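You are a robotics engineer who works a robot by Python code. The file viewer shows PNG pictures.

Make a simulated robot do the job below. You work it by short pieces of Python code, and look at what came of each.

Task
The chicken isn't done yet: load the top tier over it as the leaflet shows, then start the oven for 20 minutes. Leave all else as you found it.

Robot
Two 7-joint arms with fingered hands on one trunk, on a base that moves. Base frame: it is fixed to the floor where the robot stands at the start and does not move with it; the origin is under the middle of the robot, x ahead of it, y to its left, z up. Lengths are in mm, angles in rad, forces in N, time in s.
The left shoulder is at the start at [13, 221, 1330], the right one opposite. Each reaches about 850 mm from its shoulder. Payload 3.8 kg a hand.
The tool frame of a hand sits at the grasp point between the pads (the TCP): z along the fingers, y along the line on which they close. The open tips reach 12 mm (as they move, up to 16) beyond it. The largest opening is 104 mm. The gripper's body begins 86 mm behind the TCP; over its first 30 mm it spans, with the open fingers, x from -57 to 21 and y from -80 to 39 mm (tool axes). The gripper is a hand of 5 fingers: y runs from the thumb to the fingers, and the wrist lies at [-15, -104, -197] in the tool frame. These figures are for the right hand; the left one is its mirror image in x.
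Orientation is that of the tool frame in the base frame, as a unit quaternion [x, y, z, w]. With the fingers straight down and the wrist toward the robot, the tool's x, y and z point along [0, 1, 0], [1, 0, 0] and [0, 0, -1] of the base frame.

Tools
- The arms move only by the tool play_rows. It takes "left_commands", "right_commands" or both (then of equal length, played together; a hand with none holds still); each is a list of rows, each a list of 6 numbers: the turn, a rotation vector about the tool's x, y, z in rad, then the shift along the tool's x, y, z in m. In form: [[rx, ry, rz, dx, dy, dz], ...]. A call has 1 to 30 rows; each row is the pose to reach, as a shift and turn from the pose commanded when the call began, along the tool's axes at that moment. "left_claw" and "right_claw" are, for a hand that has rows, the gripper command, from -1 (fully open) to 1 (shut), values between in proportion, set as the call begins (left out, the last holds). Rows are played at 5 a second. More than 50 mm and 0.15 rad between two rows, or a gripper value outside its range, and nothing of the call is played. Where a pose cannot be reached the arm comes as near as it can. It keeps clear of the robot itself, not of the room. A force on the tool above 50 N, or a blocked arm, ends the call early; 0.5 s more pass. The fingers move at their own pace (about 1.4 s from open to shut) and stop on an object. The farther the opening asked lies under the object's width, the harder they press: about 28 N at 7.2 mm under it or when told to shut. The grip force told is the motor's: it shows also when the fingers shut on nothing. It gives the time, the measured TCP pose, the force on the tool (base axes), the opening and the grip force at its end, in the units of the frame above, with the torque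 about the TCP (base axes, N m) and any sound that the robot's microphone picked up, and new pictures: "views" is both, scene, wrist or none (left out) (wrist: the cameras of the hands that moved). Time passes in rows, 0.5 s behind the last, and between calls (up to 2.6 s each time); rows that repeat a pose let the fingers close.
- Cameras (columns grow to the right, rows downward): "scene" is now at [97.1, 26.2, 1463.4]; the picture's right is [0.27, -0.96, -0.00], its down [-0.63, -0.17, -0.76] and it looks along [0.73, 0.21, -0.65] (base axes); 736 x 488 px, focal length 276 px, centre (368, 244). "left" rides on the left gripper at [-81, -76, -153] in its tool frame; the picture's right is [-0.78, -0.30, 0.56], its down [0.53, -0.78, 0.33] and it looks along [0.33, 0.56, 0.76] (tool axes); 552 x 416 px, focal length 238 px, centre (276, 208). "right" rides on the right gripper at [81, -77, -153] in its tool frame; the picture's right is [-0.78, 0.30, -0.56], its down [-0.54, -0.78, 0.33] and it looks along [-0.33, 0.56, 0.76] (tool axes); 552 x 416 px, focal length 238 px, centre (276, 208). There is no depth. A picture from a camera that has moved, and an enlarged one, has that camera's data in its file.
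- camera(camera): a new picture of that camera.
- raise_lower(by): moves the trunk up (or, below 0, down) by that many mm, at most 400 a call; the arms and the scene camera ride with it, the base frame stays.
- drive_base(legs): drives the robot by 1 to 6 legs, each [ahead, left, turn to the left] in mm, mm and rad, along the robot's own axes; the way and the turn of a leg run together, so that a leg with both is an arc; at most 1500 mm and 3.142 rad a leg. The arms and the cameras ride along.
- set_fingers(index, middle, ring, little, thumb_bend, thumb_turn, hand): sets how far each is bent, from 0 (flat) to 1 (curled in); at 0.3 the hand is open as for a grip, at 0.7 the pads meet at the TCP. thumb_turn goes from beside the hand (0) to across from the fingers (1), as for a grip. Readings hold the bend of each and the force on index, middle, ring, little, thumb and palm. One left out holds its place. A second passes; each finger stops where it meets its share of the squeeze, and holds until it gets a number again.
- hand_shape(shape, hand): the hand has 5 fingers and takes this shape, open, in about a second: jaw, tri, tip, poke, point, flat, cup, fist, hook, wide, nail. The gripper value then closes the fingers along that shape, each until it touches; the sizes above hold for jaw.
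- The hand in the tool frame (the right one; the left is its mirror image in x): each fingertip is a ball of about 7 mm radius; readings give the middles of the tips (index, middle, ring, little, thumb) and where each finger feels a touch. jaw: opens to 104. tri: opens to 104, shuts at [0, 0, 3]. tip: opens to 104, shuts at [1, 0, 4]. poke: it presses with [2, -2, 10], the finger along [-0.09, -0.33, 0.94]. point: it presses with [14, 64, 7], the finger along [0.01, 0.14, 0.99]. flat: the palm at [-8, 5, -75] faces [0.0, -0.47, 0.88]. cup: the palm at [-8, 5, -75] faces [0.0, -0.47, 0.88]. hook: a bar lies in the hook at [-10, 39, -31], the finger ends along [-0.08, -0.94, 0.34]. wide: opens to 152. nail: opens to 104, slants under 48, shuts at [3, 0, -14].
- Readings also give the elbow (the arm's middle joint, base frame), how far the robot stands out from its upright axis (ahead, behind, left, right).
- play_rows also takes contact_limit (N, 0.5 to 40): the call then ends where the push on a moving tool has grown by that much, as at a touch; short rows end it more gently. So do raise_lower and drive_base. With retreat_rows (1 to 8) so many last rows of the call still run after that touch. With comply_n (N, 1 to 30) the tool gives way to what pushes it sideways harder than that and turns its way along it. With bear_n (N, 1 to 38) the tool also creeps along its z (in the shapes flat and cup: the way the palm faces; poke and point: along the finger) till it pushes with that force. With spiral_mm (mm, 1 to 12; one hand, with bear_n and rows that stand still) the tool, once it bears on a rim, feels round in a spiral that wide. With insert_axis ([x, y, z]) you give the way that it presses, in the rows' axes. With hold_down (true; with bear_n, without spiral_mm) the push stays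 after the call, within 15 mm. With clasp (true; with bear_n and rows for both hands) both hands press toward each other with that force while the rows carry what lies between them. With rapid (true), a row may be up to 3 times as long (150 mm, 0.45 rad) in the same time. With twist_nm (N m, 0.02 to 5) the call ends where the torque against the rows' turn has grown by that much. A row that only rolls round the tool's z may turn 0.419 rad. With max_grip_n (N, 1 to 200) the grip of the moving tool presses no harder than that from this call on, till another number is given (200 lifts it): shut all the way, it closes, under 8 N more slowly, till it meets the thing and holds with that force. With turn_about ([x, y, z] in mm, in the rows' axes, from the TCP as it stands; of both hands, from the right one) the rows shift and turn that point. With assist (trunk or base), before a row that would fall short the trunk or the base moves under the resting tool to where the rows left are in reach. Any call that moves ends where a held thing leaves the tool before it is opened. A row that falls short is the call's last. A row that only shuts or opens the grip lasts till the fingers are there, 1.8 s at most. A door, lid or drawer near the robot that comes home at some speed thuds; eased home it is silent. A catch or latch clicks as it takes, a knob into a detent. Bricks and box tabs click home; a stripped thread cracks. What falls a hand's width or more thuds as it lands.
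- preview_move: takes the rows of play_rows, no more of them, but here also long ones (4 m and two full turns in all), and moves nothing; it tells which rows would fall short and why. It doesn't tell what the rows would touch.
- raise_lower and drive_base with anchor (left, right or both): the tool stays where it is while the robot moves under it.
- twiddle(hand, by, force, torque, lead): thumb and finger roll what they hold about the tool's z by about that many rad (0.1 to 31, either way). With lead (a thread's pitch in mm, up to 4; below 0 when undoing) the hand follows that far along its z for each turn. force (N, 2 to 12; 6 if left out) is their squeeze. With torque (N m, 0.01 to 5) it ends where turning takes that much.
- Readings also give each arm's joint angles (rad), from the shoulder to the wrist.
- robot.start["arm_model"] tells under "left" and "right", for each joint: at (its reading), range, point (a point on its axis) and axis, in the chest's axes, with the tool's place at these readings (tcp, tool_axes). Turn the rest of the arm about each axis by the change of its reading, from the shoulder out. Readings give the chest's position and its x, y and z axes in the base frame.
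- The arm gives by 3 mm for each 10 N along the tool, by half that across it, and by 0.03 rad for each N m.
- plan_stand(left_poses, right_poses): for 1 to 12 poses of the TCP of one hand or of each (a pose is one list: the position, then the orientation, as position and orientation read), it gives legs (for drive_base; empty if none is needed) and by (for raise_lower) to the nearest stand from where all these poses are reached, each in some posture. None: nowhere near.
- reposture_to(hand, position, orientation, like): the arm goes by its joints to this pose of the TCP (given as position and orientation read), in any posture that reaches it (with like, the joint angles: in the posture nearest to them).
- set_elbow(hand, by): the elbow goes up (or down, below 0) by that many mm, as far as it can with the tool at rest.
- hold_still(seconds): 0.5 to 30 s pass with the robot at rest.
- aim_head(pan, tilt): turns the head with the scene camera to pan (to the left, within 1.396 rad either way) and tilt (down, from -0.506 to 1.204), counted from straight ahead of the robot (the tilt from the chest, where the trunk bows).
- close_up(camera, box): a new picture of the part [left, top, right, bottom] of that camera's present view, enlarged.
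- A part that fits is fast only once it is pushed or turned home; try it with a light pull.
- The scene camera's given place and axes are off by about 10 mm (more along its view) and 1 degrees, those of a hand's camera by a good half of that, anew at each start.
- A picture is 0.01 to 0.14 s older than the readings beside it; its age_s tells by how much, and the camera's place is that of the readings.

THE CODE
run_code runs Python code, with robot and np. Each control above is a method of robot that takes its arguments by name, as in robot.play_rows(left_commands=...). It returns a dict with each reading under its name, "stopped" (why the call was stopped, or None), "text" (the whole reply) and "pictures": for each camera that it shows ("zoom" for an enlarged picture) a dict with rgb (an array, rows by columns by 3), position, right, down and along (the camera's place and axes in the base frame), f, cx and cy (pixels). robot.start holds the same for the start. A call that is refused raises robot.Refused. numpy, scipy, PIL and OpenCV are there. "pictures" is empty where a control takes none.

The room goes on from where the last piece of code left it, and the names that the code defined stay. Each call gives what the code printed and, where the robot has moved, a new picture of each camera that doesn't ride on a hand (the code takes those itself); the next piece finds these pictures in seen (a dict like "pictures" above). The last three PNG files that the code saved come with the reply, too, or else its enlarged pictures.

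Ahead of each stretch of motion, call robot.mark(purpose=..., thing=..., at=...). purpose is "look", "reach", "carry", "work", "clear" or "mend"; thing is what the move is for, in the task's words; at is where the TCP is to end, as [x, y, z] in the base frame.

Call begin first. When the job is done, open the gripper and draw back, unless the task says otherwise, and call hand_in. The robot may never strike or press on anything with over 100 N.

Request:
begin()

```text
The code runs in /workdir/runs/start0.
time_s: 0.0
left_position: [321.0, 414.9, 1220.6]
left_orientation: [0.707, 0.707, 0.0, 0.0]
left_ft_force: [-1.3, 1.1, -0.4]
left_wrist_torque: [-0.01, -0.01, 0.03]
left_grip_width: 103.8
left_gripper_force: 0.1
left_shape: jaw
left_bend: [0.3, 0.3, 0.3, 0.3, 0.3, 0.97]
left_finger forces: [0.0, 0.0, 0.0, 0.1, 0.0, 0.0]
left_fingertips: [[-5.6, 57.9, 3.0], [11.1, 58.8, 4.0], [28.4, 59.7, 0.1], [42.8, 56.8, -19.0], [0.2, -59.6, 2.6]]
left_joint angles: [1.133, 2.164, -0.955, 2.316, 1.74, -0.948, 0.283]
left_elbow: [-111.6, 475.0, 1407.5]
right_position: [429.7, 35.6, 1311.5]
right_orientation: [0.707, 0.707, -0.001, -0.001]
right_ft_force: [0.4, -0.2, 0.2]
right_wrist_torque: [-0.02, -0.01, 0.01]
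right_grip_width: 103.4
right_gripper_force: 0.0
right_shape: jaw
right_bend: [0.3, 0.3, 0.3, 0.3, 0.3, 0.97]
right_finger forces: [0.0, 0.1, 0.0, 0.0, 0.0, 0.0]
right_fingertips: [[6.4, 57.8, 2.7], [-10.8, 59.8, 3.3], [-27.6, 59.6, 0.5], [-42.4, 57.2, -18.6], [0.1, -59.4, 2.3]]
right_joint angles: [2.032, 0.37, -1.501, 1.798, -1.747, 1.609, -1.724]
right_elbow: [267.8, -300.8, 1453.3]
trunk travel left (down, up): [-400.0, 56.0]
robot x, y, heading: [-1.4, 2.1, -0.003]
stands out: [505.0, 316.0, 545.0, 355.0]
chest position: [-26.5, 0.3, 1330.7]
chest axes: [[1.0, 0.0, -0.0096], [0.0, 1.0, -0.0001], [0.0096, 0.0001, 1.0]]
head pan, tilt: [0.272, 0.7]
at 0 s; pictures: scene
```

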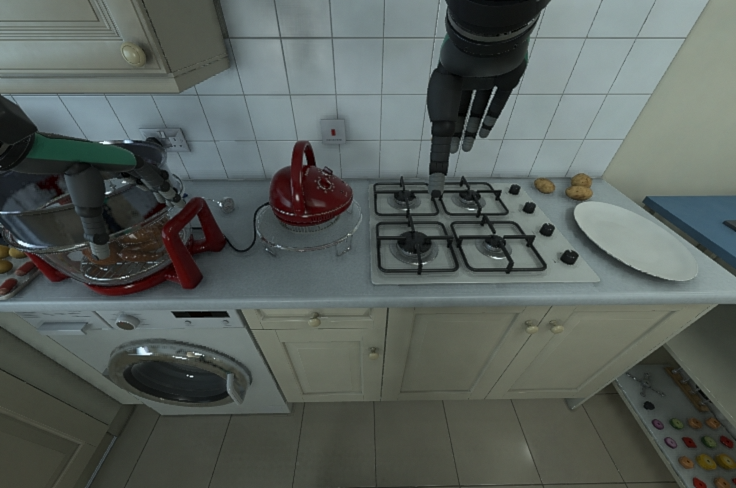

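```python
import numpy as np
from PIL import Image
print(robot.start.keys())
print(robot.start['arm_model'])
p=robot.start['pictures']
for k,v in p.items(): print(k,{a:b for a,b in v.items() if a!='rgb'})
r=robot.close_up(camera='scene',box=[0,90,260,330])
Image.fromarray(r['pictures']['zoom']['rgb']).save('a.png')
r=robot.camera(camera='left')
Image.fromarray(r['pictures']['left']['rgb']).save('b.png')
r=robot.camera(camera='right')
Image.fromarray(r['pictures']['right']['rgb']).save('c.png')
```

```text
dict_keys(['stopped', 'text', 'time_s', 'left_position', 'left_orientation', 'left_ft_force', 'left_wrist_torque', 'left_grip_width', 'left_gripper_force', 'left_shape', 'left_bend', 'left_finger forces', 'left_fingertips', 'left_joint angles', 'left_elbow', 'right_position', 'right_orientation', 'right_ft_force', 'right_wrist_torque', 'right_grip_width', 'right_gripper_force', 'right_shape', 'right_bend', 'right_finger forces', 'right_fingertips', 'right_joint angles', 'right_elbow', 'trunk travel left (down, up)', 'robot x, y, heading', 'stands out', 'chest position', 'chest axes', 'head pan, tilt', 'pictures', 'arm_model'])
{'left': {'at': [1.13254, 2.16386, -0.95435, 2.31605, 1.74062, -0.94824, 0.28327], 'range': [[-1.15192, 2.96706], [-0.40143, 2.56563], [-2.56563, 2.56563], [0.03491, 2.51327], [-2.86234, 2.86234], [-2.00713, 2.00713], [-3.00197, 3.00197]], 'point': [[39.9, 151.9, 0.3], [39.9, 220.9, 0.3], [-4.5, 293.6, 21.1], [-82.6, 476.6, 76.6], [25.8, 479.9, 87.8], [243.0, 429.2, 90.7], [276.5, 429.2, 47.1]], 'axis': [[0.0, -1.0, -0.0001], [0.4243, -0.0001, 0.9055], [0.5061, -0.8292, -0.2372], [0.088, 0.3232, -0.9422], [-0.9738, 0.2272, -0.013], [-0.2217, -0.9601, -0.1706], [-0.6094, -0.0002, 0.7929]], 'slides': [False, False, False, False, False, False, False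], 'tcp': [349.3, 414.3, -105.5], 'tool_axes': [[0.0001, 1.0, 0.0003], [1.0, -0.0001, 0.0095], [0.0095, 0.0003, -1.0]]}, 'right': {'at': [2.03174, 0.37018, -1.50116, 1.79804, -1.74673, 1.60954, -1.72351], 'range': [[-1.15192, 2.96706], [-0.40143, 2.56563], [-2.56563, 2.56563], [0.03491, 2.51327], [-2.86234, 2.86234], [-2.00713, 2.00713], [-3.00197, 3.00197]], 'point': [[39.9, -152.2, 0.2], [39.9, -221.3, 0.2], [113.0, -252.9, 36.6], [292.3, -299.4, 127.9], [328.5, -200.0, 154.4], [350.0, 20.3, 182.0], [383.5, 20.3, 138.3]], 'axis': [[0.0, -1.0, -0.0001], [0.4449, 0.0001, -0.8956], [0.8349, -0.3618, 0.4148], [-0.4664, -0.0649, 0.8822], [0.0966, 0.9876, 0.1238], [-0.7841, 0.1521, -0.6017], [0.6088, 0.0007, -0.7933]], 'slides': [False, False, False, False, False, False, False], 'tcp': [456.2, 35.4, -14.3], 'tool_axes': [[-0.0005, 1.0, 0.0005], [1.0, 0.0005, 0.0088], [0.0088, 0.0005, -1.0]]}}
scene {'position': array([  97.1,   26.2, 1463.4]), 'right': array([ 0.2696, -0.963 , -0.0025]), 'down': array([-0.6278, -0.1738, -0.7587]), 'along': array([ 0.7302,  0.2061, -0.6514]), 'f': 276.3, 'cx': 368.0, 'cy': 244.0, 'age_s': 0.094}
right {'position': array([ 352.5,  115.6, 1464.5]), 'right': array([ 0.296 , -0.7768,  0.5558]), 'down': array([-0.7779, -0.5337, -0.3317]), 'along': array([ 0.5544, -0.3341, -0.7622]), 'f': 237.8, 'cx': 276.0, 'cy': 208.0, 'age_s': 0.11}
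left {'position': array([ 245. ,  333.3, 1374.8]), 'right': array([-0.2967, -0.7758, -0.5568]), 'down': array([-0.7769,  0.5353, -0.3317]), 'along': array([ 0.5554,  0.3341, -0.7615]), 'f': 237.8, 'cx': 276.0, 'cy': 208.0, 'age_s': 0.114}
at 0 s; pictures: a.png, b.png, c.png
```

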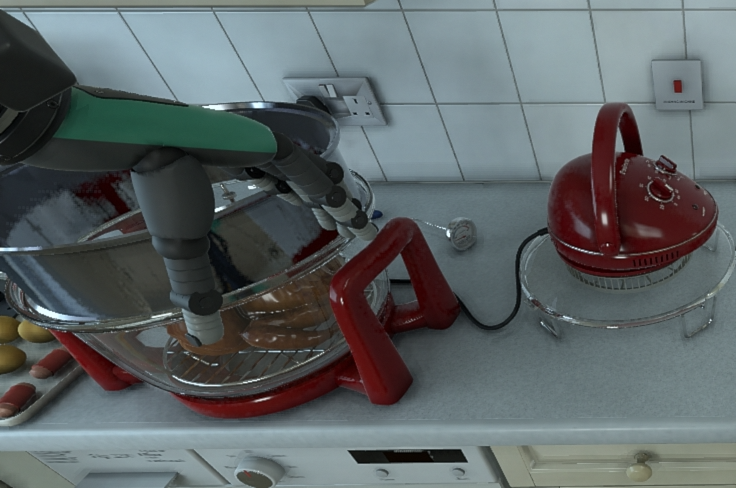

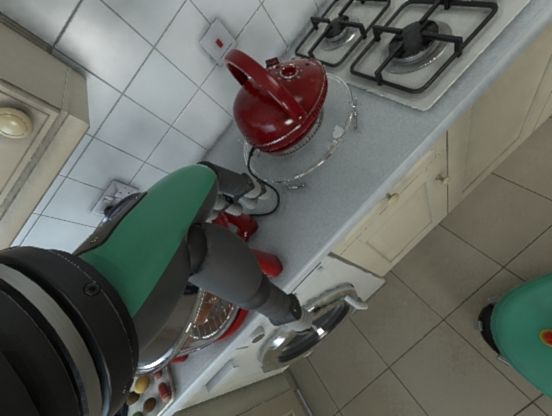

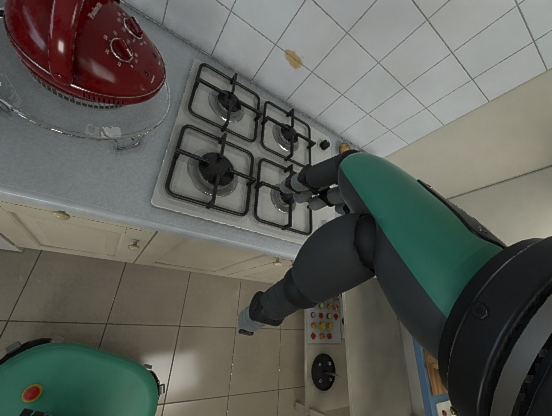

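```python
robot.mark(purpose='look',thing='oven, tray and leaflet',at=[321,415,1221])
r=robot.aim_head(pan=0.95,tilt=0.6)
print(r['text'])
```

```text
time_s: 1.4
left_position: [321.0, 414.9, 1220.7]
left_orientation: [0.707, 0.707, 0.0, 0.0]
left_ft_force: [0.3, -0.1, -0.9]
left_wrist_torque: [0.02, -0.04, 0.0]
left_grip_width: 103.8
left_gripper_force: 0.1
left_shape: jaw
left_bend: [0.3, 0.3, 0.3, 0.3, 0.3, 0.97]
left_finger forces: [0.0, 0.0, 0.0, 0.0, 0.0, 0.0]
left_fingertips: [[-5.6, 57.9, 3.0], [11.1, 58.8, 4.0], [28.4, 59.7, 0.1], [42.8, 56.8, -19.0], [0.2, -59.6, 2.6]]
left_joint angles: [1.133, 2.164, -0.955, 2.316, 1.74, -0.948, 0.283]
left_elbow: [-111.6, 475.0, 1407.5]
right_position: [429.6, 35.6, 1311.5]
right_orientation: [0.707, 0.707, -0.001, -0.001]
right_ft_force: [0.3, -0.4, -0.3]
right_wrist_torque: [-0.01, -0.02, 0.0]
right_grip_width: 103.4
right_gripper_force: 0.1
right_shape: jaw
right_bend: [0.3, 0.3, 0.3, 0.3, 0.3, 0.97]
right_finger forces: [0.0, 0.0, 0.1, 0.0, 0.0, 0.1]
right_fingertips: [[6.4, 57.8, 2.7], [-10.8, 59.8, 3.3], [-27.6, 59.6, 0.5], [-42.4, 57.2, -18.6], [0.1, -59.4, 2.3]]
right_joint angles: [2.032, 0.37, -1.501, 1.798, -1.747, 1.609, -1.724]
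right_elbow: [267.8, -300.8, 1453.3]
trunk travel left (down, up): [-400.0, 56.0]
robot x, y, heading: [-1.4, 2.1, -0.003]
stands out: [505.0, 316.0, 545.0, 355.0]
chest position: [-26.5, 0.3, 1330.7]
chest axes: [[1.0, 0.0, -0.0096], [0.0, 1.0, -0.0001], [0.0096, 0.0001, 1.0]]
head pan, tilt: [0.948, 0.599]
at 1 s; pictures: scene
```

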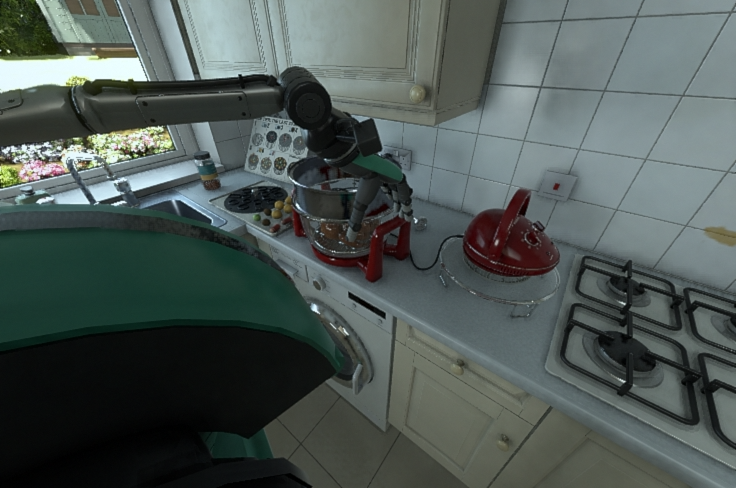

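```python
def zoom(box,name,cam='scene'):
    r=robot.close_up(camera=cam,box=box)
    p=r['pictures']['zoom']
    Image.fromarray(p['rgb']).save(name)
    return p
z1=zoom([220,105,340,185],'a.png')
z2=zoom([200,160,320,240],'b.png')
z3=zoom([260,140,440,290],'c.png')
print({a:b for a,b in z1.items() if a!='rgb'})
```

```text
{'position': array([  63.1,   82.2, 1473.6]), 'right': array([ 0.8122, -0.5833, -0.0077]), 'down': array([-0.3369, -0.4582, -0.8226]), 'along': array([ 0.4763,  0.6707, -0.5686]), 'f': 1685.7, 'cx': 904.8, 'cy': 847.9, 'age_s': 0.117}
at 1 s; pictures: a.png, b.png, c.png
```

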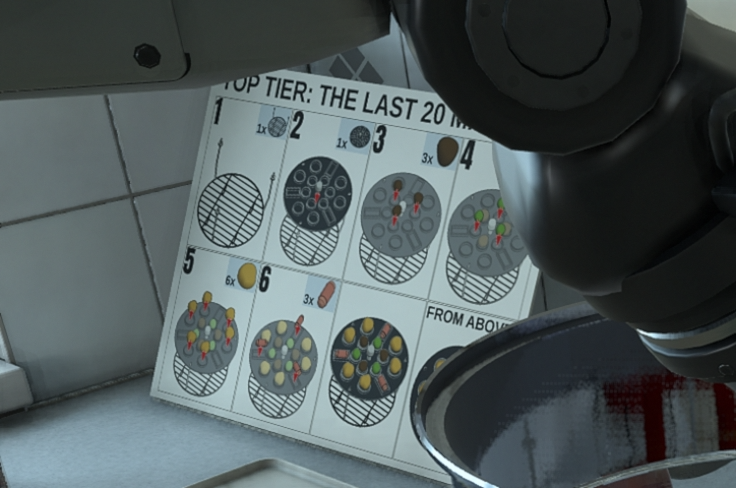

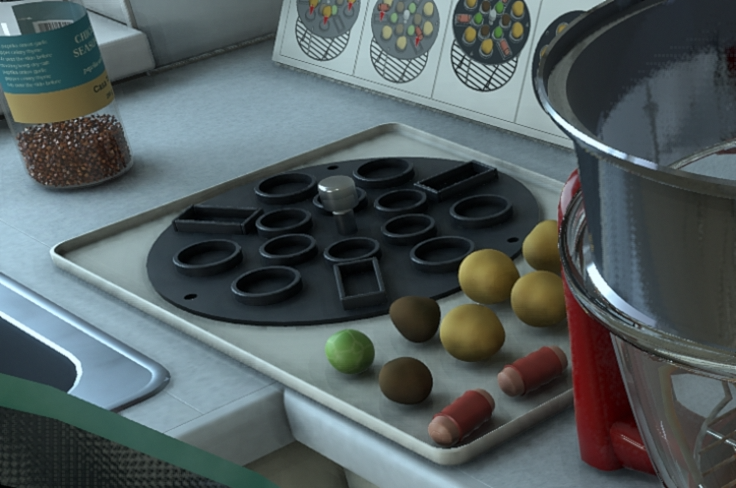

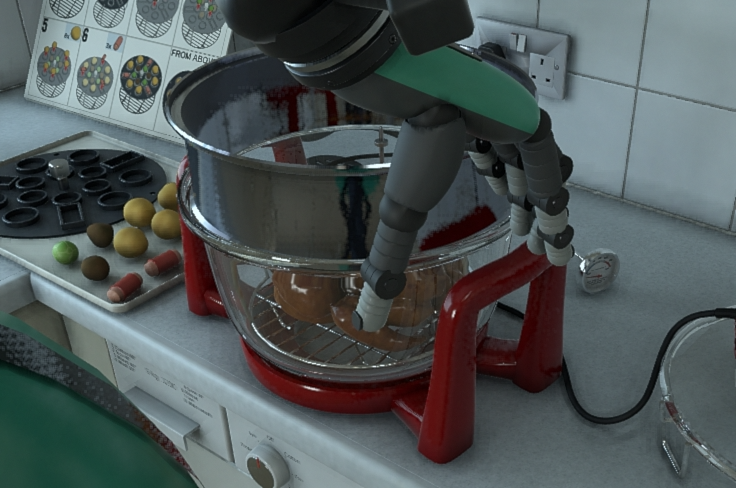

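```python
import cv2
from scipy.spatial.transform import Rotation as Rot
np.set_printoptions(precision=1,suppress=True,linewidth=160)
def ray(p,u,v):
    d=np.array(p['along'])+np.array(p['right'])*(u-p['cx'])/p['f']+np.array(p['down'])*(v-p['cy'])/p['f']
    return np.array(p['position'],float),d/np.linalg.norm(d)
def onz(p,u,v,z):
    o,d=ray(p,u,v); return o+d*(z-o[2])/d[2]
def onx(p,u,v,x):
    o,d=ray(p,u,v); return o+d*(x-o[0])/d[0]
def tri(*obs):
    A=np.zeros((3,3));b=np.zeros(3);rs=[]
    for p,u,v in obs:
        o,d=ray(p,u,v);M=np.eye(3)-np.outer(d,d);A+=M;b+=M@o;rs.append((o,d))
    X=np.linalg.solve(A,b)
    return X,[round(float(np.linalg.norm(np.cross(X-o,d))),1) for o,d in rs]
def proj(p,X):
    d=np.array(X,float)-np.array(p['position'])
    z=d@np.array(p['along'])
    return np.array([p['cx']+p['f']*(d@np.array(p['right']))/z,p['cy']+p['f']*(d@np.array(p['down']))/z]).T
S0=robot.start['pictures']['scene'];L0=robot.start['pictures']['left'];R0=robot.start['pictures']['right']
S1=seen['scene']
print('cupboard knob',tri((S0,133,54),(S1,417,94),(L0,12,122)))
print('cupboard corner',tri((S0,180,92),(S1,436,125),(L0,88,123)))
print('switch',tri((S0,333,132),(S1,558,185),(L0,218,43)))
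print('burner',tri((S0,414,242),(S1,627,353),(L0,418,37),(R0,215,166)))
print('hob corner',tri((S0,372,284),(S1,546,371),(L0,424,110),(R0,152,205)))
print('drawer knob',tri((S0,314,321),(S1,457,367),(L0,393,198),(R0,61,215)))
```

```text
cupboard knob (array([ 635. ,  672.1, 1380.9]), [13.4, 7.5, 14.2])
cupboard corner (array([ 670.8,  631.5, 1307.1]), [10.6, 11.0, 13.0])
switch (array([1112.9,  443.2, 1090.9]), [10.3, 12.4, 10.1])
burner (array([738.1,  66.7, 928.2]), [3.4, 19.4, 3.9, 23.6])
hob corner (array([580.2, 148.6, 893.2]), [3.0, 14.9, 6.6, 10.2])
drawer knob (array([492.3, 294.1, 791.9]), [3.9, 8.7, 4.6, 7.3])
at 1 s; pictures: none, as the robot has not moved
```

```python
for z in (880,900):
    a=onz(S0,20,303,z);b=onz(S0,700,293,z);c=onz(S0,368,297,z)
    print(a,b,c,np.arctan2(-(a-b)[0],(a-b)[1]))
    a=onz(S0,200,181,z);b=onz(S0,600,178,z);print('wall',a,b,np.arctan2(-(a-b)[0],(a-b)[1]))
TH=0.272
def cf(X):
    X=np.array(X);return np.array([X[0]*np.cos(TH)+X[1]*np.sin(TH),-X[0]*np.sin(TH)+X[1]*np.cos(TH),X[2]])
for nm,(u,v) in dict(disc=(256,199),trayc=(208,201),trayn=(273,236),trayf=(264,180),leafl=(244,170),oven=(342,255),lid=(505,275),foot=(373,280)).items():
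    X=onz(S1,u,v,895);print(nm,X,cf(X))
print(cf(onz(S0,368,297,890)),cf(onz(S0,368,180,890)),cf([670.8,631.5,1307]),cf([635,672,1381]))
print(cf([321,415,1220]),cf([430,36,1311]))
```

```text
[ 281.8 1021.2  880. ] [ 794.3 -699.8  880. ] [543.5 152.7 880. ] 0.2893892205717856
wall [ 965.  1043.1  880. ] [1464.  -666.8  880. ] 0.2839690234651955
[275.5 987.1 900. ] [ 770.4 -675.   900. ] [528.2 148.3 900. ] 0.2893892205717855
wall [ 935.2 1008.3  900. ] [1417.2 -643.   900. ] 0.28396902346519537
disc [ 333.9 1398.6  895. ] [ 697.4 1257.5  895. ]
trayc [ 140.6 1514.7  895. ] [ 542.4 1421.3  895. ]
trayn [ 283.8 1026.2  895. ] [549.1 912.2 895. ]
trayf [ 446.5 1618.9  895. ] [ 865.1 1439.4  895. ]
leafl [ 402.1 1852.7  895. ] [ 885.1 1676.6  895. ]
oven [435.4 763.6 895. ] [624.5 618.6 895. ]
lid [795.3 369.5 895. ] [865.4 142.2 895. ]
foot [445.8 596.2 895. ] [589.6 454.5 895. ]
[556.6   1.  890. ] [1197.1    1.6  890. ] [ 815.8  428.1 1307. ] [ 792.2  476.7 1381. ]
[ 420.7  313.5 1220. ] [ 423.9  -80.8 1311. ]
at 1 s; pictures: none, as the robot has not moved
```

```python
TH=0.287
def bf(X):
    X=np.array(X,float);return np.array([X[0]*np.cos(TH)-X[1]*np.sin(TH),X[0]*np.sin(TH)+X[1]*np.cos(TH),X[2]])
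print('floor corner',cf(onz(S0,133,405,0)),cf(onz(S0,88,487,0)),cf(onz(S0,290,413,0)))
print('inner corner',cf(onz(z2,280,385,890)),cf(onz(z2,150,445,890)))
print('lid handle top',cf(tri((S0,302,143),(S1,523,190),(L0,230,55))[0]))
print('oven handle', cf(tri((S0,198,200),(z3,540,255))[0]))
print('oven foot',cf(tri((S0,190,288),(z3,445,460),(L0,275,275))[0]))
zoom([0,100,200,300],'a.png')
zoom([380,0,520,140],'b.png')
zoom([430,160,590,330],'c.png')
```

```text
floor corner [ 624.9 1134.5    0. ] [ 323.  1125.1    0. ] [578.7 365.2   0. ]
inner corner [ 558.2 1086.8  890. ] [ 463.  1084.8  890. ]
lid handle top [ 852.6  162.9 1176.4]
oven handle [ 624.4  366.9 1135.4]
oven foot [580.4 447.  908.9]
at 1 s; pictures: a.png, b.png, c.png
```

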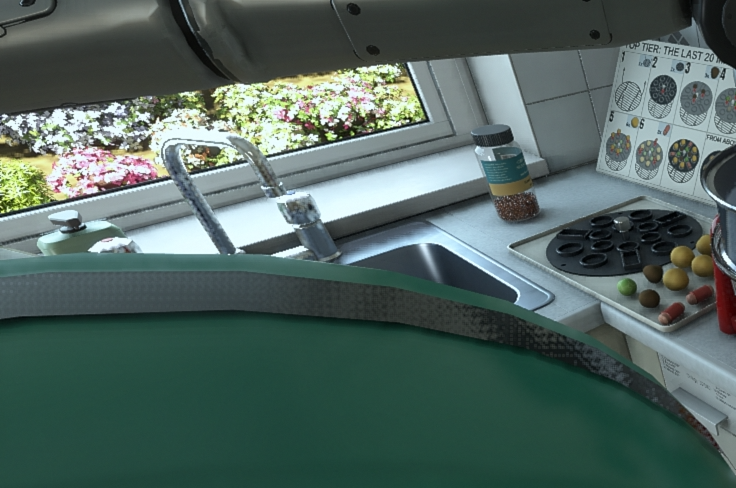

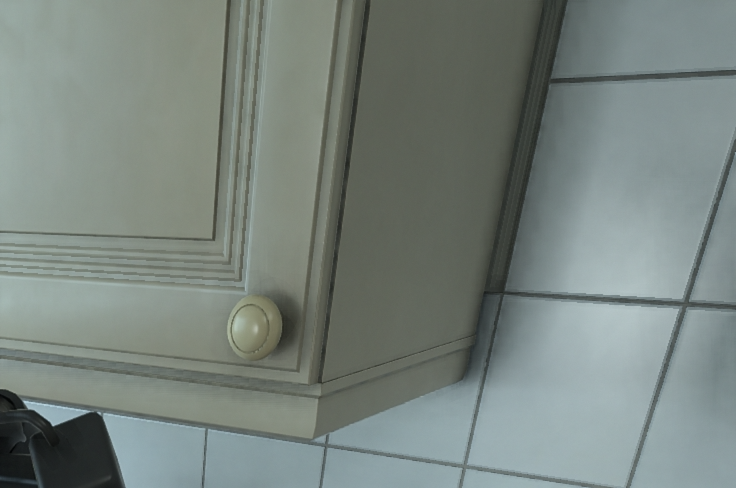

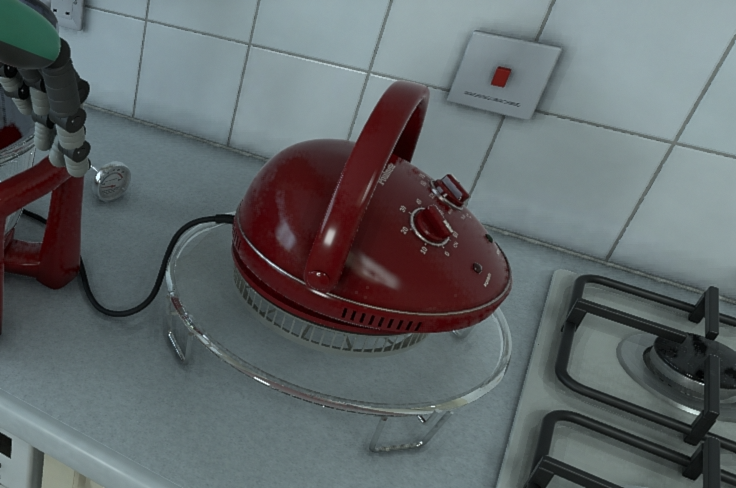

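```python
def leg_to(cur,goal):
    x,y,h=cur;X,Y,H=goal;th=H-h
    d=np.array([[np.cos(h),np.sin(h)],[-np.sin(h),np.cos(h)]])@np.array([X-x,Y-y])
    if abs(th)<1e-6: return [float(d[0]),float(d[1]),0.0]
    V=np.array([[np.sin(th),-(1-np.cos(th))],[1-np.cos(th),np.sin(th)]])/th
    a=np.linalg.solve(V,d);return [float(a[0]),float(a[1]),float(th)]
g=bf([110,660,0])
leg=leg_to([-1.4,2.1,-0.003],[g[0],g[1],TH]);print(g,leg)
robot.mark(purpose='reach',thing='top tier tray beside the oven',at=[float(v) for v in bf([431,1075,1220])])
r=robot.drive_base(legs=[leg])
print(r['text'])
S2=r['pictures']['scene']
```

```text
[-81.3 664.1   0. ] [14.620535039581577, 669.0330090675923, 0.29]
time_s: 6.7
left_position: [107.6, 1158.3, 1220.2]
left_orientation: [0.598, 0.802, -0.001, 0.0]
left_ft_force: [0.4, 0.3, 0.4]
left_wrist_torque: [-0.04, 0.0, -0.01]
left_grip_width: 103.8
left_gripper_force: 0.0
left_shape: jaw
left_bend: [0.3, 0.3, 0.3, 0.3, 0.3, 0.97]
left_finger forces: [0.1, 0.1, 0.0, 0.1, 0.0, 0.0]
left_fingertips: [[-5.6, 57.9, 3.0], [11.1, 58.8, 4.0], [28.4, 59.7, 0.1], [42.8, 56.8, -19.0], [0.2, -59.6, 2.6]]
left_joint angles: [1.133, 2.164, -0.955, 2.316, 1.74, -0.948, 0.283]
left_elbow: [-324.2, 1096.7, 1408.7]
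right_position: [318.9, 825.4, 1311.4]
right_orientation: [0.598, 0.802, 0.0, 0.0]
right_ft_force: [0.5, -0.2, 0.0]
right_wrist_torque: [0.0, 0.01, -0.04]
right_grip_width: 103.4
right_gripper_force: 0.1
right_shape: jaw
right_bend: [0.3, 0.3, 0.3, 0.3, 0.3, 0.97]
right_finger forces: [0.0, 0.0, 0.1, 0.1, 0.0, 0.1]
right_fingertips: [[6.4, 57.8, 2.7], [-10.8, 59.8, 3.3], [-27.6, 59.6, 0.5], [-42.4, 57.2, -18.6], [0.1, -59.4, 2.3]]
right_joint angles: [2.032, 0.37, -1.501, 1.799, -1.747, 1.609, -1.724]
right_elbow: [256.4, 456.6, 1457.9]
trunk travel left (down, up): [-400.0, 56.0]
robot x, y, heading: [-82.8, 666.4, 0.294]
stands out: [505.0, 319.0, 546.0, 355.0]
chest position: [-108.9, 660.7, 1330.7]
chest axes: [[0.9585, 0.285, -0.0094], [-0.285, 0.9585, -0.0007], [0.0088, 0.0034, 1.0]]
head pan, tilt: [0.948, 0.599]
at 7 s; pictures: scene
```

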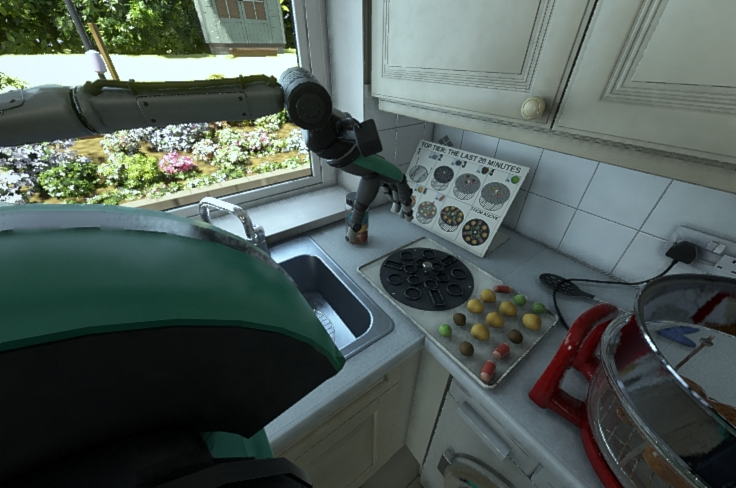

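```python
Z_leaf=zoom([395,130,545,260],'a.png')
Z_disc2=zoom([365,235,490,320],'b.png')
Z_food2=zoom([425,275,565,395],'c.png')
```

```text
at 7 s; pictures: a.png, b.png, c.png
```

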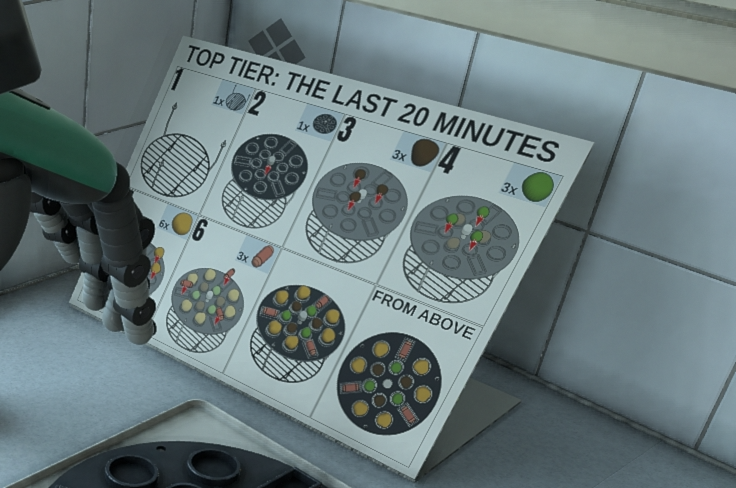

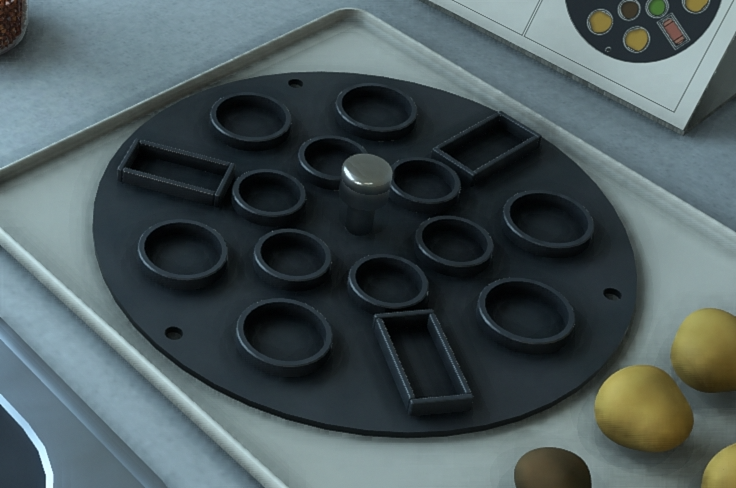

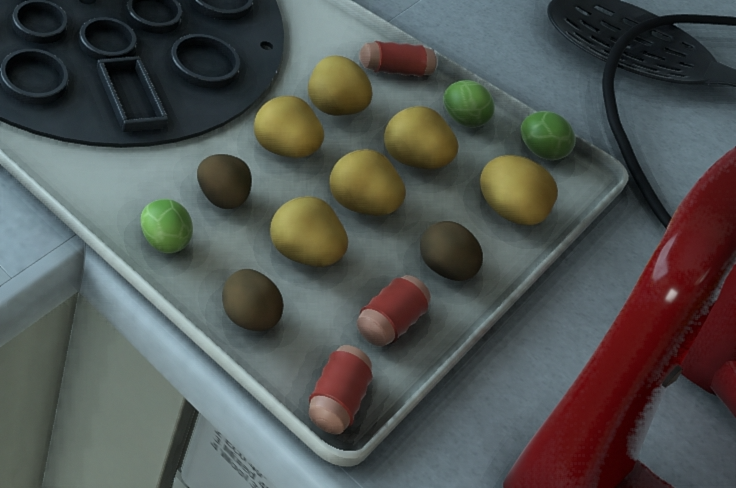

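```python
Z_top=zoom([452,205,502,255],'a.png')
Z_12=zoom([405,140,480,200],'b.png')
Z_34=zoom([448,155,522,215],'c.png')
```

```text
at 7 s; pictures: a.png, b.png, c.png
```

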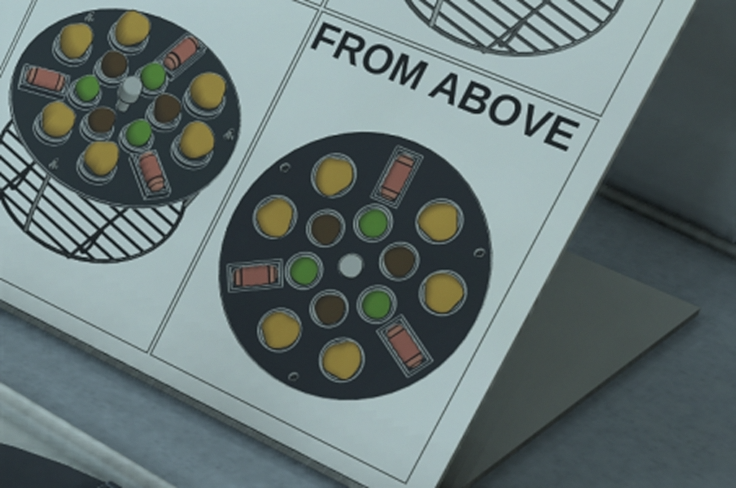

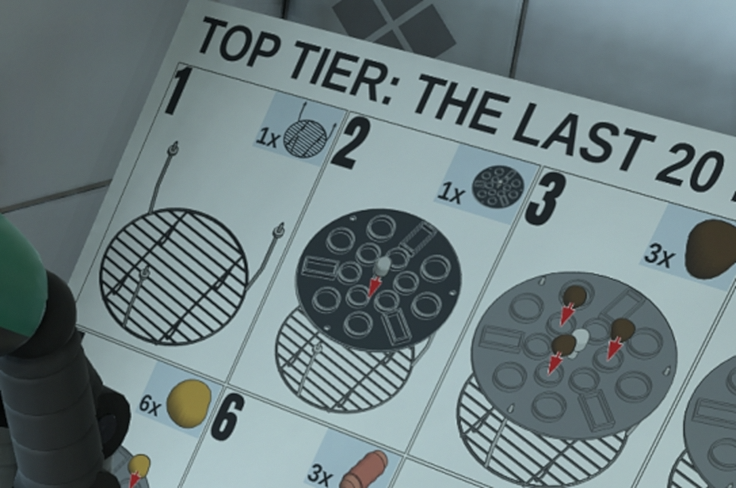

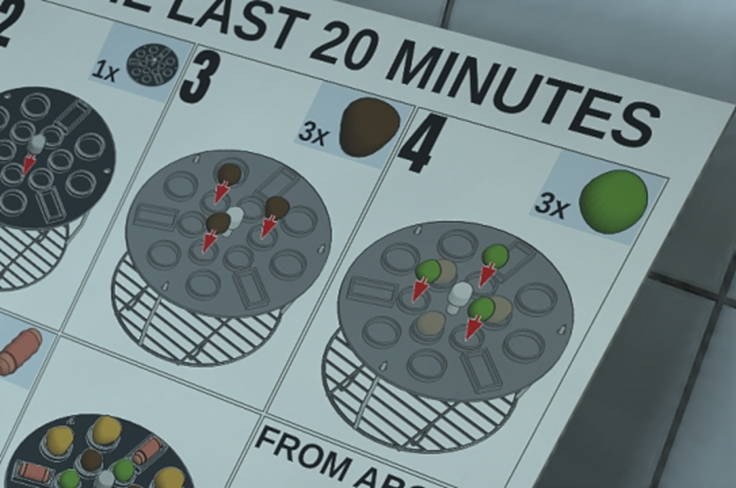

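```python
robot.mark(purpose='look',thing='rack in the oven',at=[108,1158,1220])
r=robot.aim_head(pan=0.25,tilt=0.7)
S3=r['pictures']['scene']
L3=robot.camera(camera='left')['pictures']['left'];Image.fromarray(L3['rgb']).save('b.png')
R3=robot.camera(camera='right')['pictures']['right'];Image.fromarray(R3['rgb']).save('c.png')
```

```text
at 8 s; pictures: scene, b.png, c.png
```

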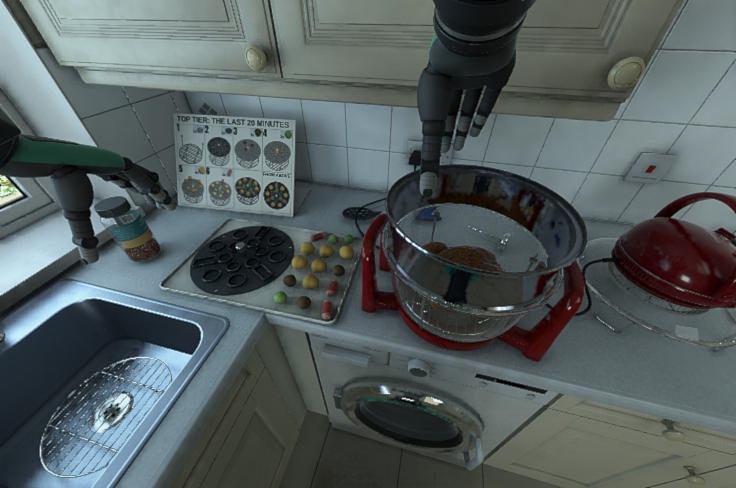

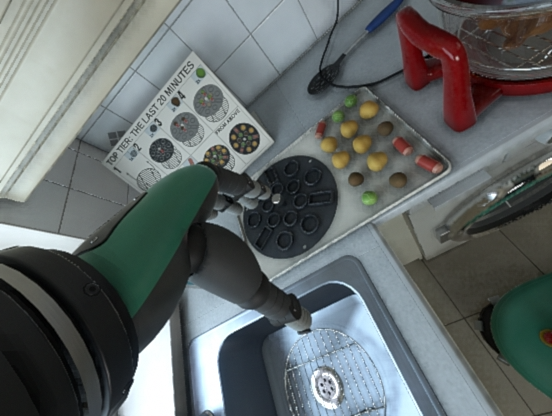

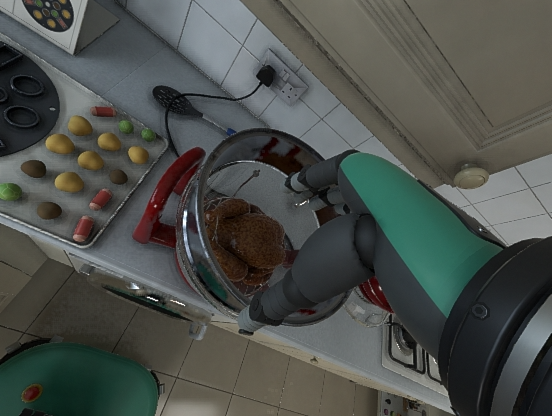

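```python
Z_ov3=zoom([375,150,595,350],'a.png')
Z_ovR3=zoom([170,120,360,330],'b.png','right')
Z_sock=zoom([225,35,325,125],'c.png','right')
```

```text
at 8 s; pictures: a.png, b.png, c.png
```

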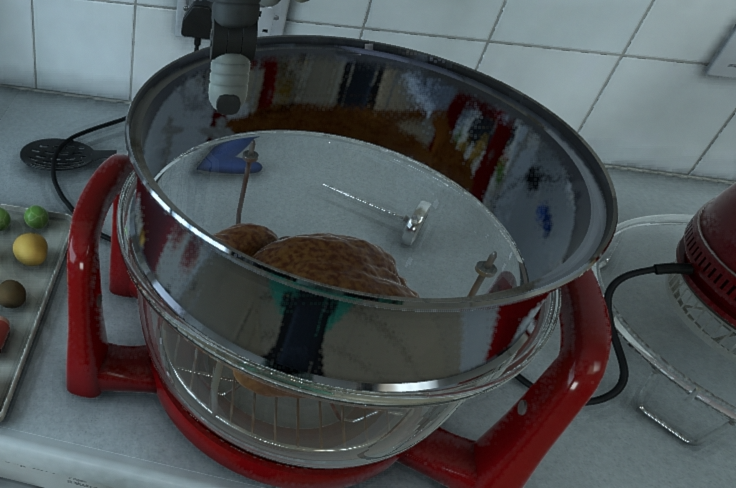

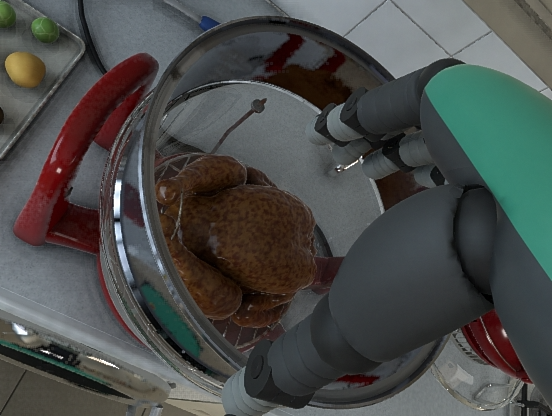

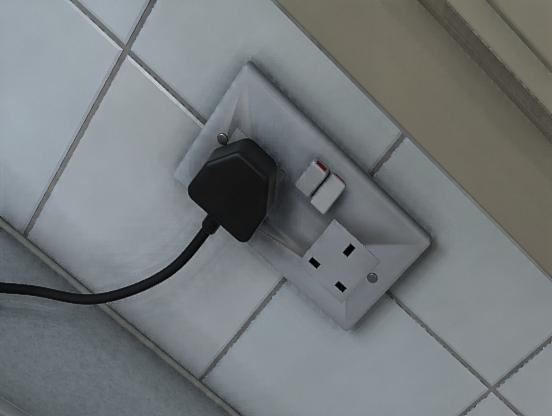

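```python
Z_disc3=zoom([180,215,305,300],'a.png')
Z_discL3=zoom([225,145,375,265],'b.png','left')
Z_foodL3=zoom([305,85,455,215],'c.png','left')
```

```text
at 8 s; pictures: a.png, b.png, c.png
```

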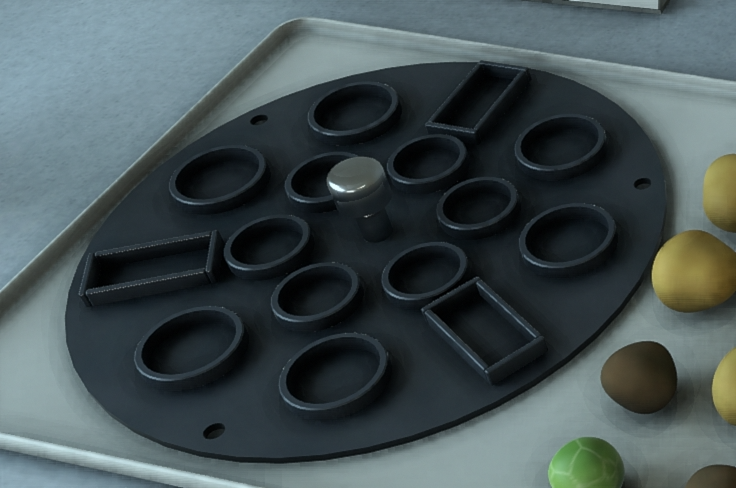

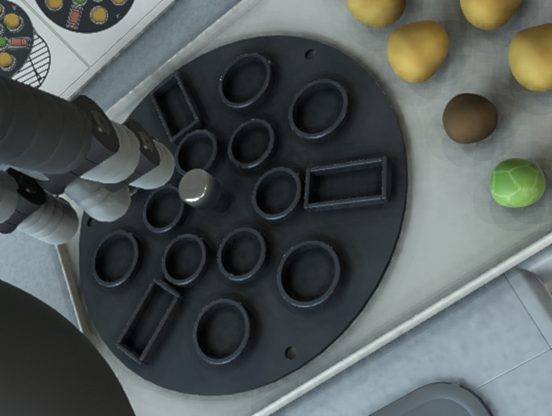

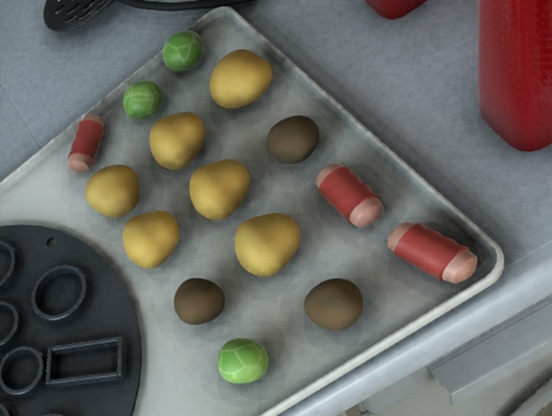

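```python
Z_food3=zoom([255,222,380,330],'a.png')
Z_foodR3=zoom([0,70,180,250],'b.png','right')
Z_post3=zoom([410,190,540,280],'c.png')
```

```text
at 8 s; pictures: a.png, b.png, c.png
```

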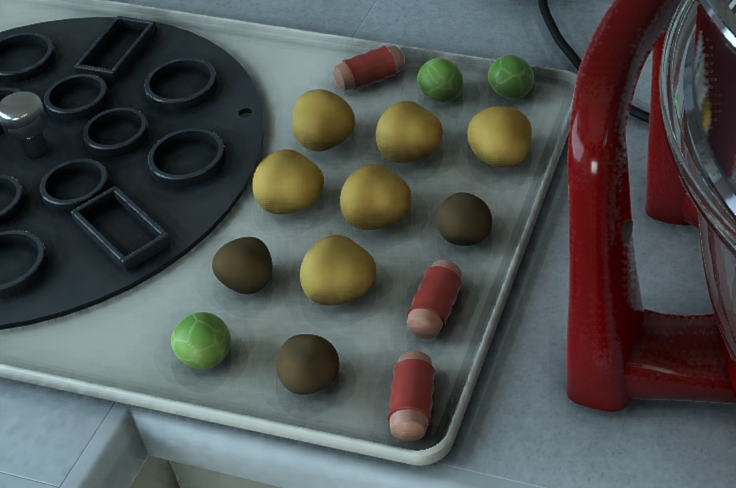

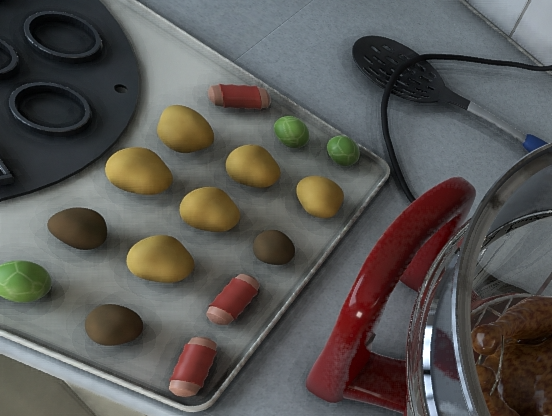

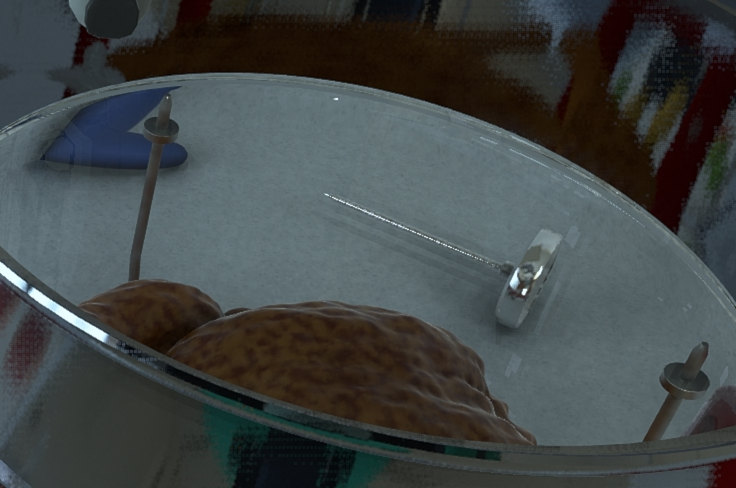

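```python
from scipy.optimize import least_squares
for p in (S0,S1,S2,S3,z1,z2,z3,Z_leaf,Z_disc2,Z_food2,Z_ov3,Z_disc3,Z_food3,Z_post3): p['cam']='scene'
for p in (L0,L3,Z_discL3,Z_foodL3): p['cam']='left'
for p in (R0,R3,Z_ovR3,Z_sock,Z_foodR3): p['cam']='right'
OBS=[]
def add(p,sig=None,**k):
    s=sig if sig else max(0.7,1.0*p['f']/1000)
    for n,uv in k.items(): OBS.append((p,n,uv[0],uv[1],s))
add(Z_disc2,H1=(295,83),H2=(612,293),H3=(174,333),K=(367,170))
add(Z_disc3,H1=(259,120),H2=(642,184),H3=(214,431),K=(355,174))
add(Z_discL3,H2=(310,54),H3=(291,353),K=(196,185))
add(z2,H1=(333,168),H2=(512,240),H3=(190,297),K=(336,184))
add(Z_foodR3,H2=(120,89));add(Z_foodL3,H2=(52,242))
add(Z_food2,2.5,G1=(166,226),G2=(469,103),G3=(547,135),B1=(224,181),B2=(253,300),B3=(451,251),P1=(340,86),P2=(421,138),P3=(519,190),P4=(289,127),P5=(367,182),P6=(309,231),S1=(399,59),S2=(394,311),S3=(341,389))
add(Z_food3,2.5,G1=(201,341),G2=(440,79),G3=(511,77),B1=(243,265),B2=(308,364),B3=(465,219),P1=(323,120),P2=(409,132),P3=(500,136),P4=(288,182),P5=(375,197),P6=(338,270),S1=(369,67),S2=(434,298),S3=(412,396))
add(Z_foodL3,2,G1=(243,361),G2=(143,100),G3=(183,51),B1=(199,301),B2=(333,304),B3=(293,139),P1=(113,190),P2=(177,140),P3=(240,79),P4=(151,239),P5=(219,189),P6=(267,244),S1=(87,143),S2=(350,196),S3=(432,253))
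add(Z_foodR3,2,G1=(21,282),G2=(291,131),G3=(343,150),B1=(78,228),B2=(114,325),B3=(274,247),P1=(185,129),P2=(253,166),P3=(320,196),P4=(139,171),P5=(210,209),P6=(160,259),S1=(239,96),S2=(233,299),S3=(193,367))
add(z2,2.5,G1=(350,352),B1=(415,319),B2=(405,380),P4=(488,276),P6=(472,332),S2=(532,371),S3=(461,417))
add(Z_post3,PA=(162,128),PB=(685,378));add(Z_ovR3,PA=(259,105));add(z3,PA=(381,141))
add(S0,1.2,ck=(133,54),sw=(333,132),bu=(414,242),hc=(372,284),dk=(314,321))
add(S1,1.2,ck=(417,94),sw=(558,185),bu=(627,353),hc=(546,371),dk=(457,367))
add(L0,1.2,ck=(12,122),sw=(218,43),bu=(418,37),hc=(424,110),dk=(393,198))
add(R0,1.2,bu=(215,166),hc=(152,205),dk=(61,215))
add(S3,1.2,ck=(626,74),sw=(651,168),dk=(672,434),ck2=(255,58));add(S2,1.2,ck2=(533,108));add(R3,1.2,ck=(471,177))
CAL={c:np.zeros(6) for c in('scene','left','right')}
def corr(p,cal=None):
    c=(cal or CAL)[p['cam']]
    R=np.array([p['right'],p['down'],p['along']],float).T
    U,_,Vt=np.linalg.svd(R);R=U@Vt
    R2=R@Rot.from_rotvec(c[3:]).as_matrix()
    q=dict(p);q['position']=np.array(p['position'])+R@c[:3];q['right'],q['down'],q['along']=R2.T
    return q
PTS={};FIX={}
def ba(verbose=True):
    global CAL,PTS
    names=sorted({o[1] for o in OBS if o[1] not in FIX})
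    names=[n for n in names if len({tuple(np.round(o[0]['position'])) for o in OBS if o[1]==n})>1]
    obs=[o for o in OBS if o[1] in names or o[1] in FIX]
    X0=[tri(*[(corr(o[0]),o[2],o[3]) for o in obs if o[1]==n])[0] for n in names]
    cams=['scene','left','right'];pics={id(o[0]):o[0] for o in obs}
    sg={'scene':np.r_[6,6,9,[0.012]*3],'left':np.r_[4,4,5,[0.007]*3],'right':np.r_[4,4,5,[0.007]*3]}
    def res(x,raw=False):
        cal={c:x[6*i:6*i+6] for i,c in enumerate(cams)};P=dict(zip(names,x[18:].reshape(-1,3)));P.update(FIX)
        cp={k:corr(v,cal) for k,v in pics.items()}
        r=[(proj(cp[id(o[0])],P[o[1]])-o[2:4])/o[4] for o in obs]
        if raw: return r
        return np.r_[np.ravel(r),np.concatenate([cal[c]/sg[c] for c in cams])]
    x0=np.r_[np.concatenate([CAL[c] for c in cams]),np.ravel(X0)]
    s=least_squares(res,x0,loss='soft_l1',f_scale=1.5,x_scale=np.r_[np.tile([1,1,1,.002,.002,.002],3),np.ones(3*len(names))])
    CAL={c:s.x[6*i:6*i+6] for i,c in enumerate(cams)};PTS=dict(zip(names,s.x[18:].reshape(-1,3)))
    r=res(s.x,True)
    if verbose:
        C=np.linalg.inv(s.jac.T@s.jac);sd=np.sqrt(np.diag(C))
        for i,c in enumerate(cams): print(c,CAL[c][:3],np.degrees(CAL[c][3:]).round(2).tolist(),'sd',sd[6*i:6*i+3],np.degrees(sd[6*i+3:6*i+6]).round(2).tolist())
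        print('rms',np.sqrt(np.mean(np.square(r))))
        for o,e in zip(obs,r):
            if np.linalg.norm(e)>2.5: print('  out',o[0]['cam'],o[1],o[2:4],e*o[4])
ba()
for n,X in PTS.items(): print(n,X,cf(X))
```

```text
scene [-1.1 -2.6 23.6] [-0.56, -0.24, -0.55] sd [1.9 3.  2.5] [0.13, 0.09, 0.08]
left [  0.5   2.7 -11.1] [-0.1, 0.25, 0.12] sd [2.8 2.6 3.3] [0.21, 0.26, 0.15]
right [ 0.4  5.4 -0.2] [-0.72, 0.54, 0.31] sd [3.  2.8 3.3] [0.29, 0.26, 0.15]
rms 0.461262291814856
  out right bu (215, 166) [1.1 5.3]
B1 [ 309.  1132.9  928.3] [617.1 999.1 928.3]
B2 [ 277.8 1059.5  927.2] [566.3 937.5 927.2]
B3 [ 402.3 1050.7  926.6] [683.3 893.9 926.6]
G1 [ 260.2 1116.6  926.2] [565.7 997.3 926.2]
G2 [ 493.6 1136.7  927.3] [795.2 950.5 927.3]
G3 [ 520.8 1100.   926.2] [810.9 907.6 926.2]
H1 [ 343.6 1439.7  915.5] [ 737.1 1283.6  915.5]
H2 [ 411.2 1231.1  916.9] [ 742.8 1064.4  916.9]
H3 [ 197.8 1275.9  916.4] [ 550.9 1167.8  916.4]
K [ 316.9 1313.6  955.4] [ 675.8 1170.1  955.4]
P1 [ 420.4 1171.4  932.5] [ 734.8 1004.5  932.5]
P2 [ 439.9 1119.9  931.3] [739.  949.6 931.3]
P3 [ 465.1 1069.   932.5] [748.7 893.6 932.5]
P4 [ 367.5 1152.6  933. ] [ 678.7 1001.5  933. ]
P5 [ 385.6 1102.3  931.4] [681.9 948.  931.4]
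P6 [ 330.4 1083.7  932.9] [623.7 945.9 932.9]
PA [ 555.4  868.4 1081. ] [ 778.5  675.7 1081. ]
S1 [ 482.1 1186.4  924. ] [ 798.2 1001.4  924. ]
S2 [ 348.1 1031.9  923.1] [625.9 891.2 923.1]
S3 [ 292.  1004.1  922.9] [564.3 880.3 922.9]
bu [709.4  69.2 947.3] [ 700.  -134.4  947.3]
ck [ 612.2  653.4 1372.1] [ 772.1  453.4 1372.1]
ck2 [ 428.9 1222.3 1372.1] [ 757.4 1050.9 1372.1]
dk [486.7 290.7 794.4] [549.1 141.1 794.4]
hc [567.6 148.2 905.5] [586.4 -18.5 905.5]
sw [1048.1  431.5 1102.9] [1127.4  117.2 1102.9]
at 8 s; pictures: none, as the robot has not moved
```

```python
Z_ov3b=zoom([380,155,590,295],'a.png')
Z_ovR3b=zoom([185,120,305,210],'b.png','right')
Z_ovR3c=zoom([170,220,330,340],'c.png','right')
Z_ov3b['cam']='scene';Z_ovR3b['cam']='right';Z_ovR3c['cam']='right'
PB=onz(corr(Z_post3),685,378,1081);PA=PTS['PA'];print(PB,cf(PB),np.linalg.norm(PA-PB))
m=(PA+PB)/2;d=(PB-PA)/np.linalg.norm(PB-PA);nrm=np.array([d[1],-d[0],0])
for s in(1,-1): print(cf(m+s*nrm*63.2))
```

```text
[ 506.2  656.8 1081. ] [ 671.5  486.7 1081. ] 217.2522608632892
[ 670.   612.3 1081. ]
[ 780.  550. 1081.]
at 8 s; pictures: a.png, b.png, c.png
```

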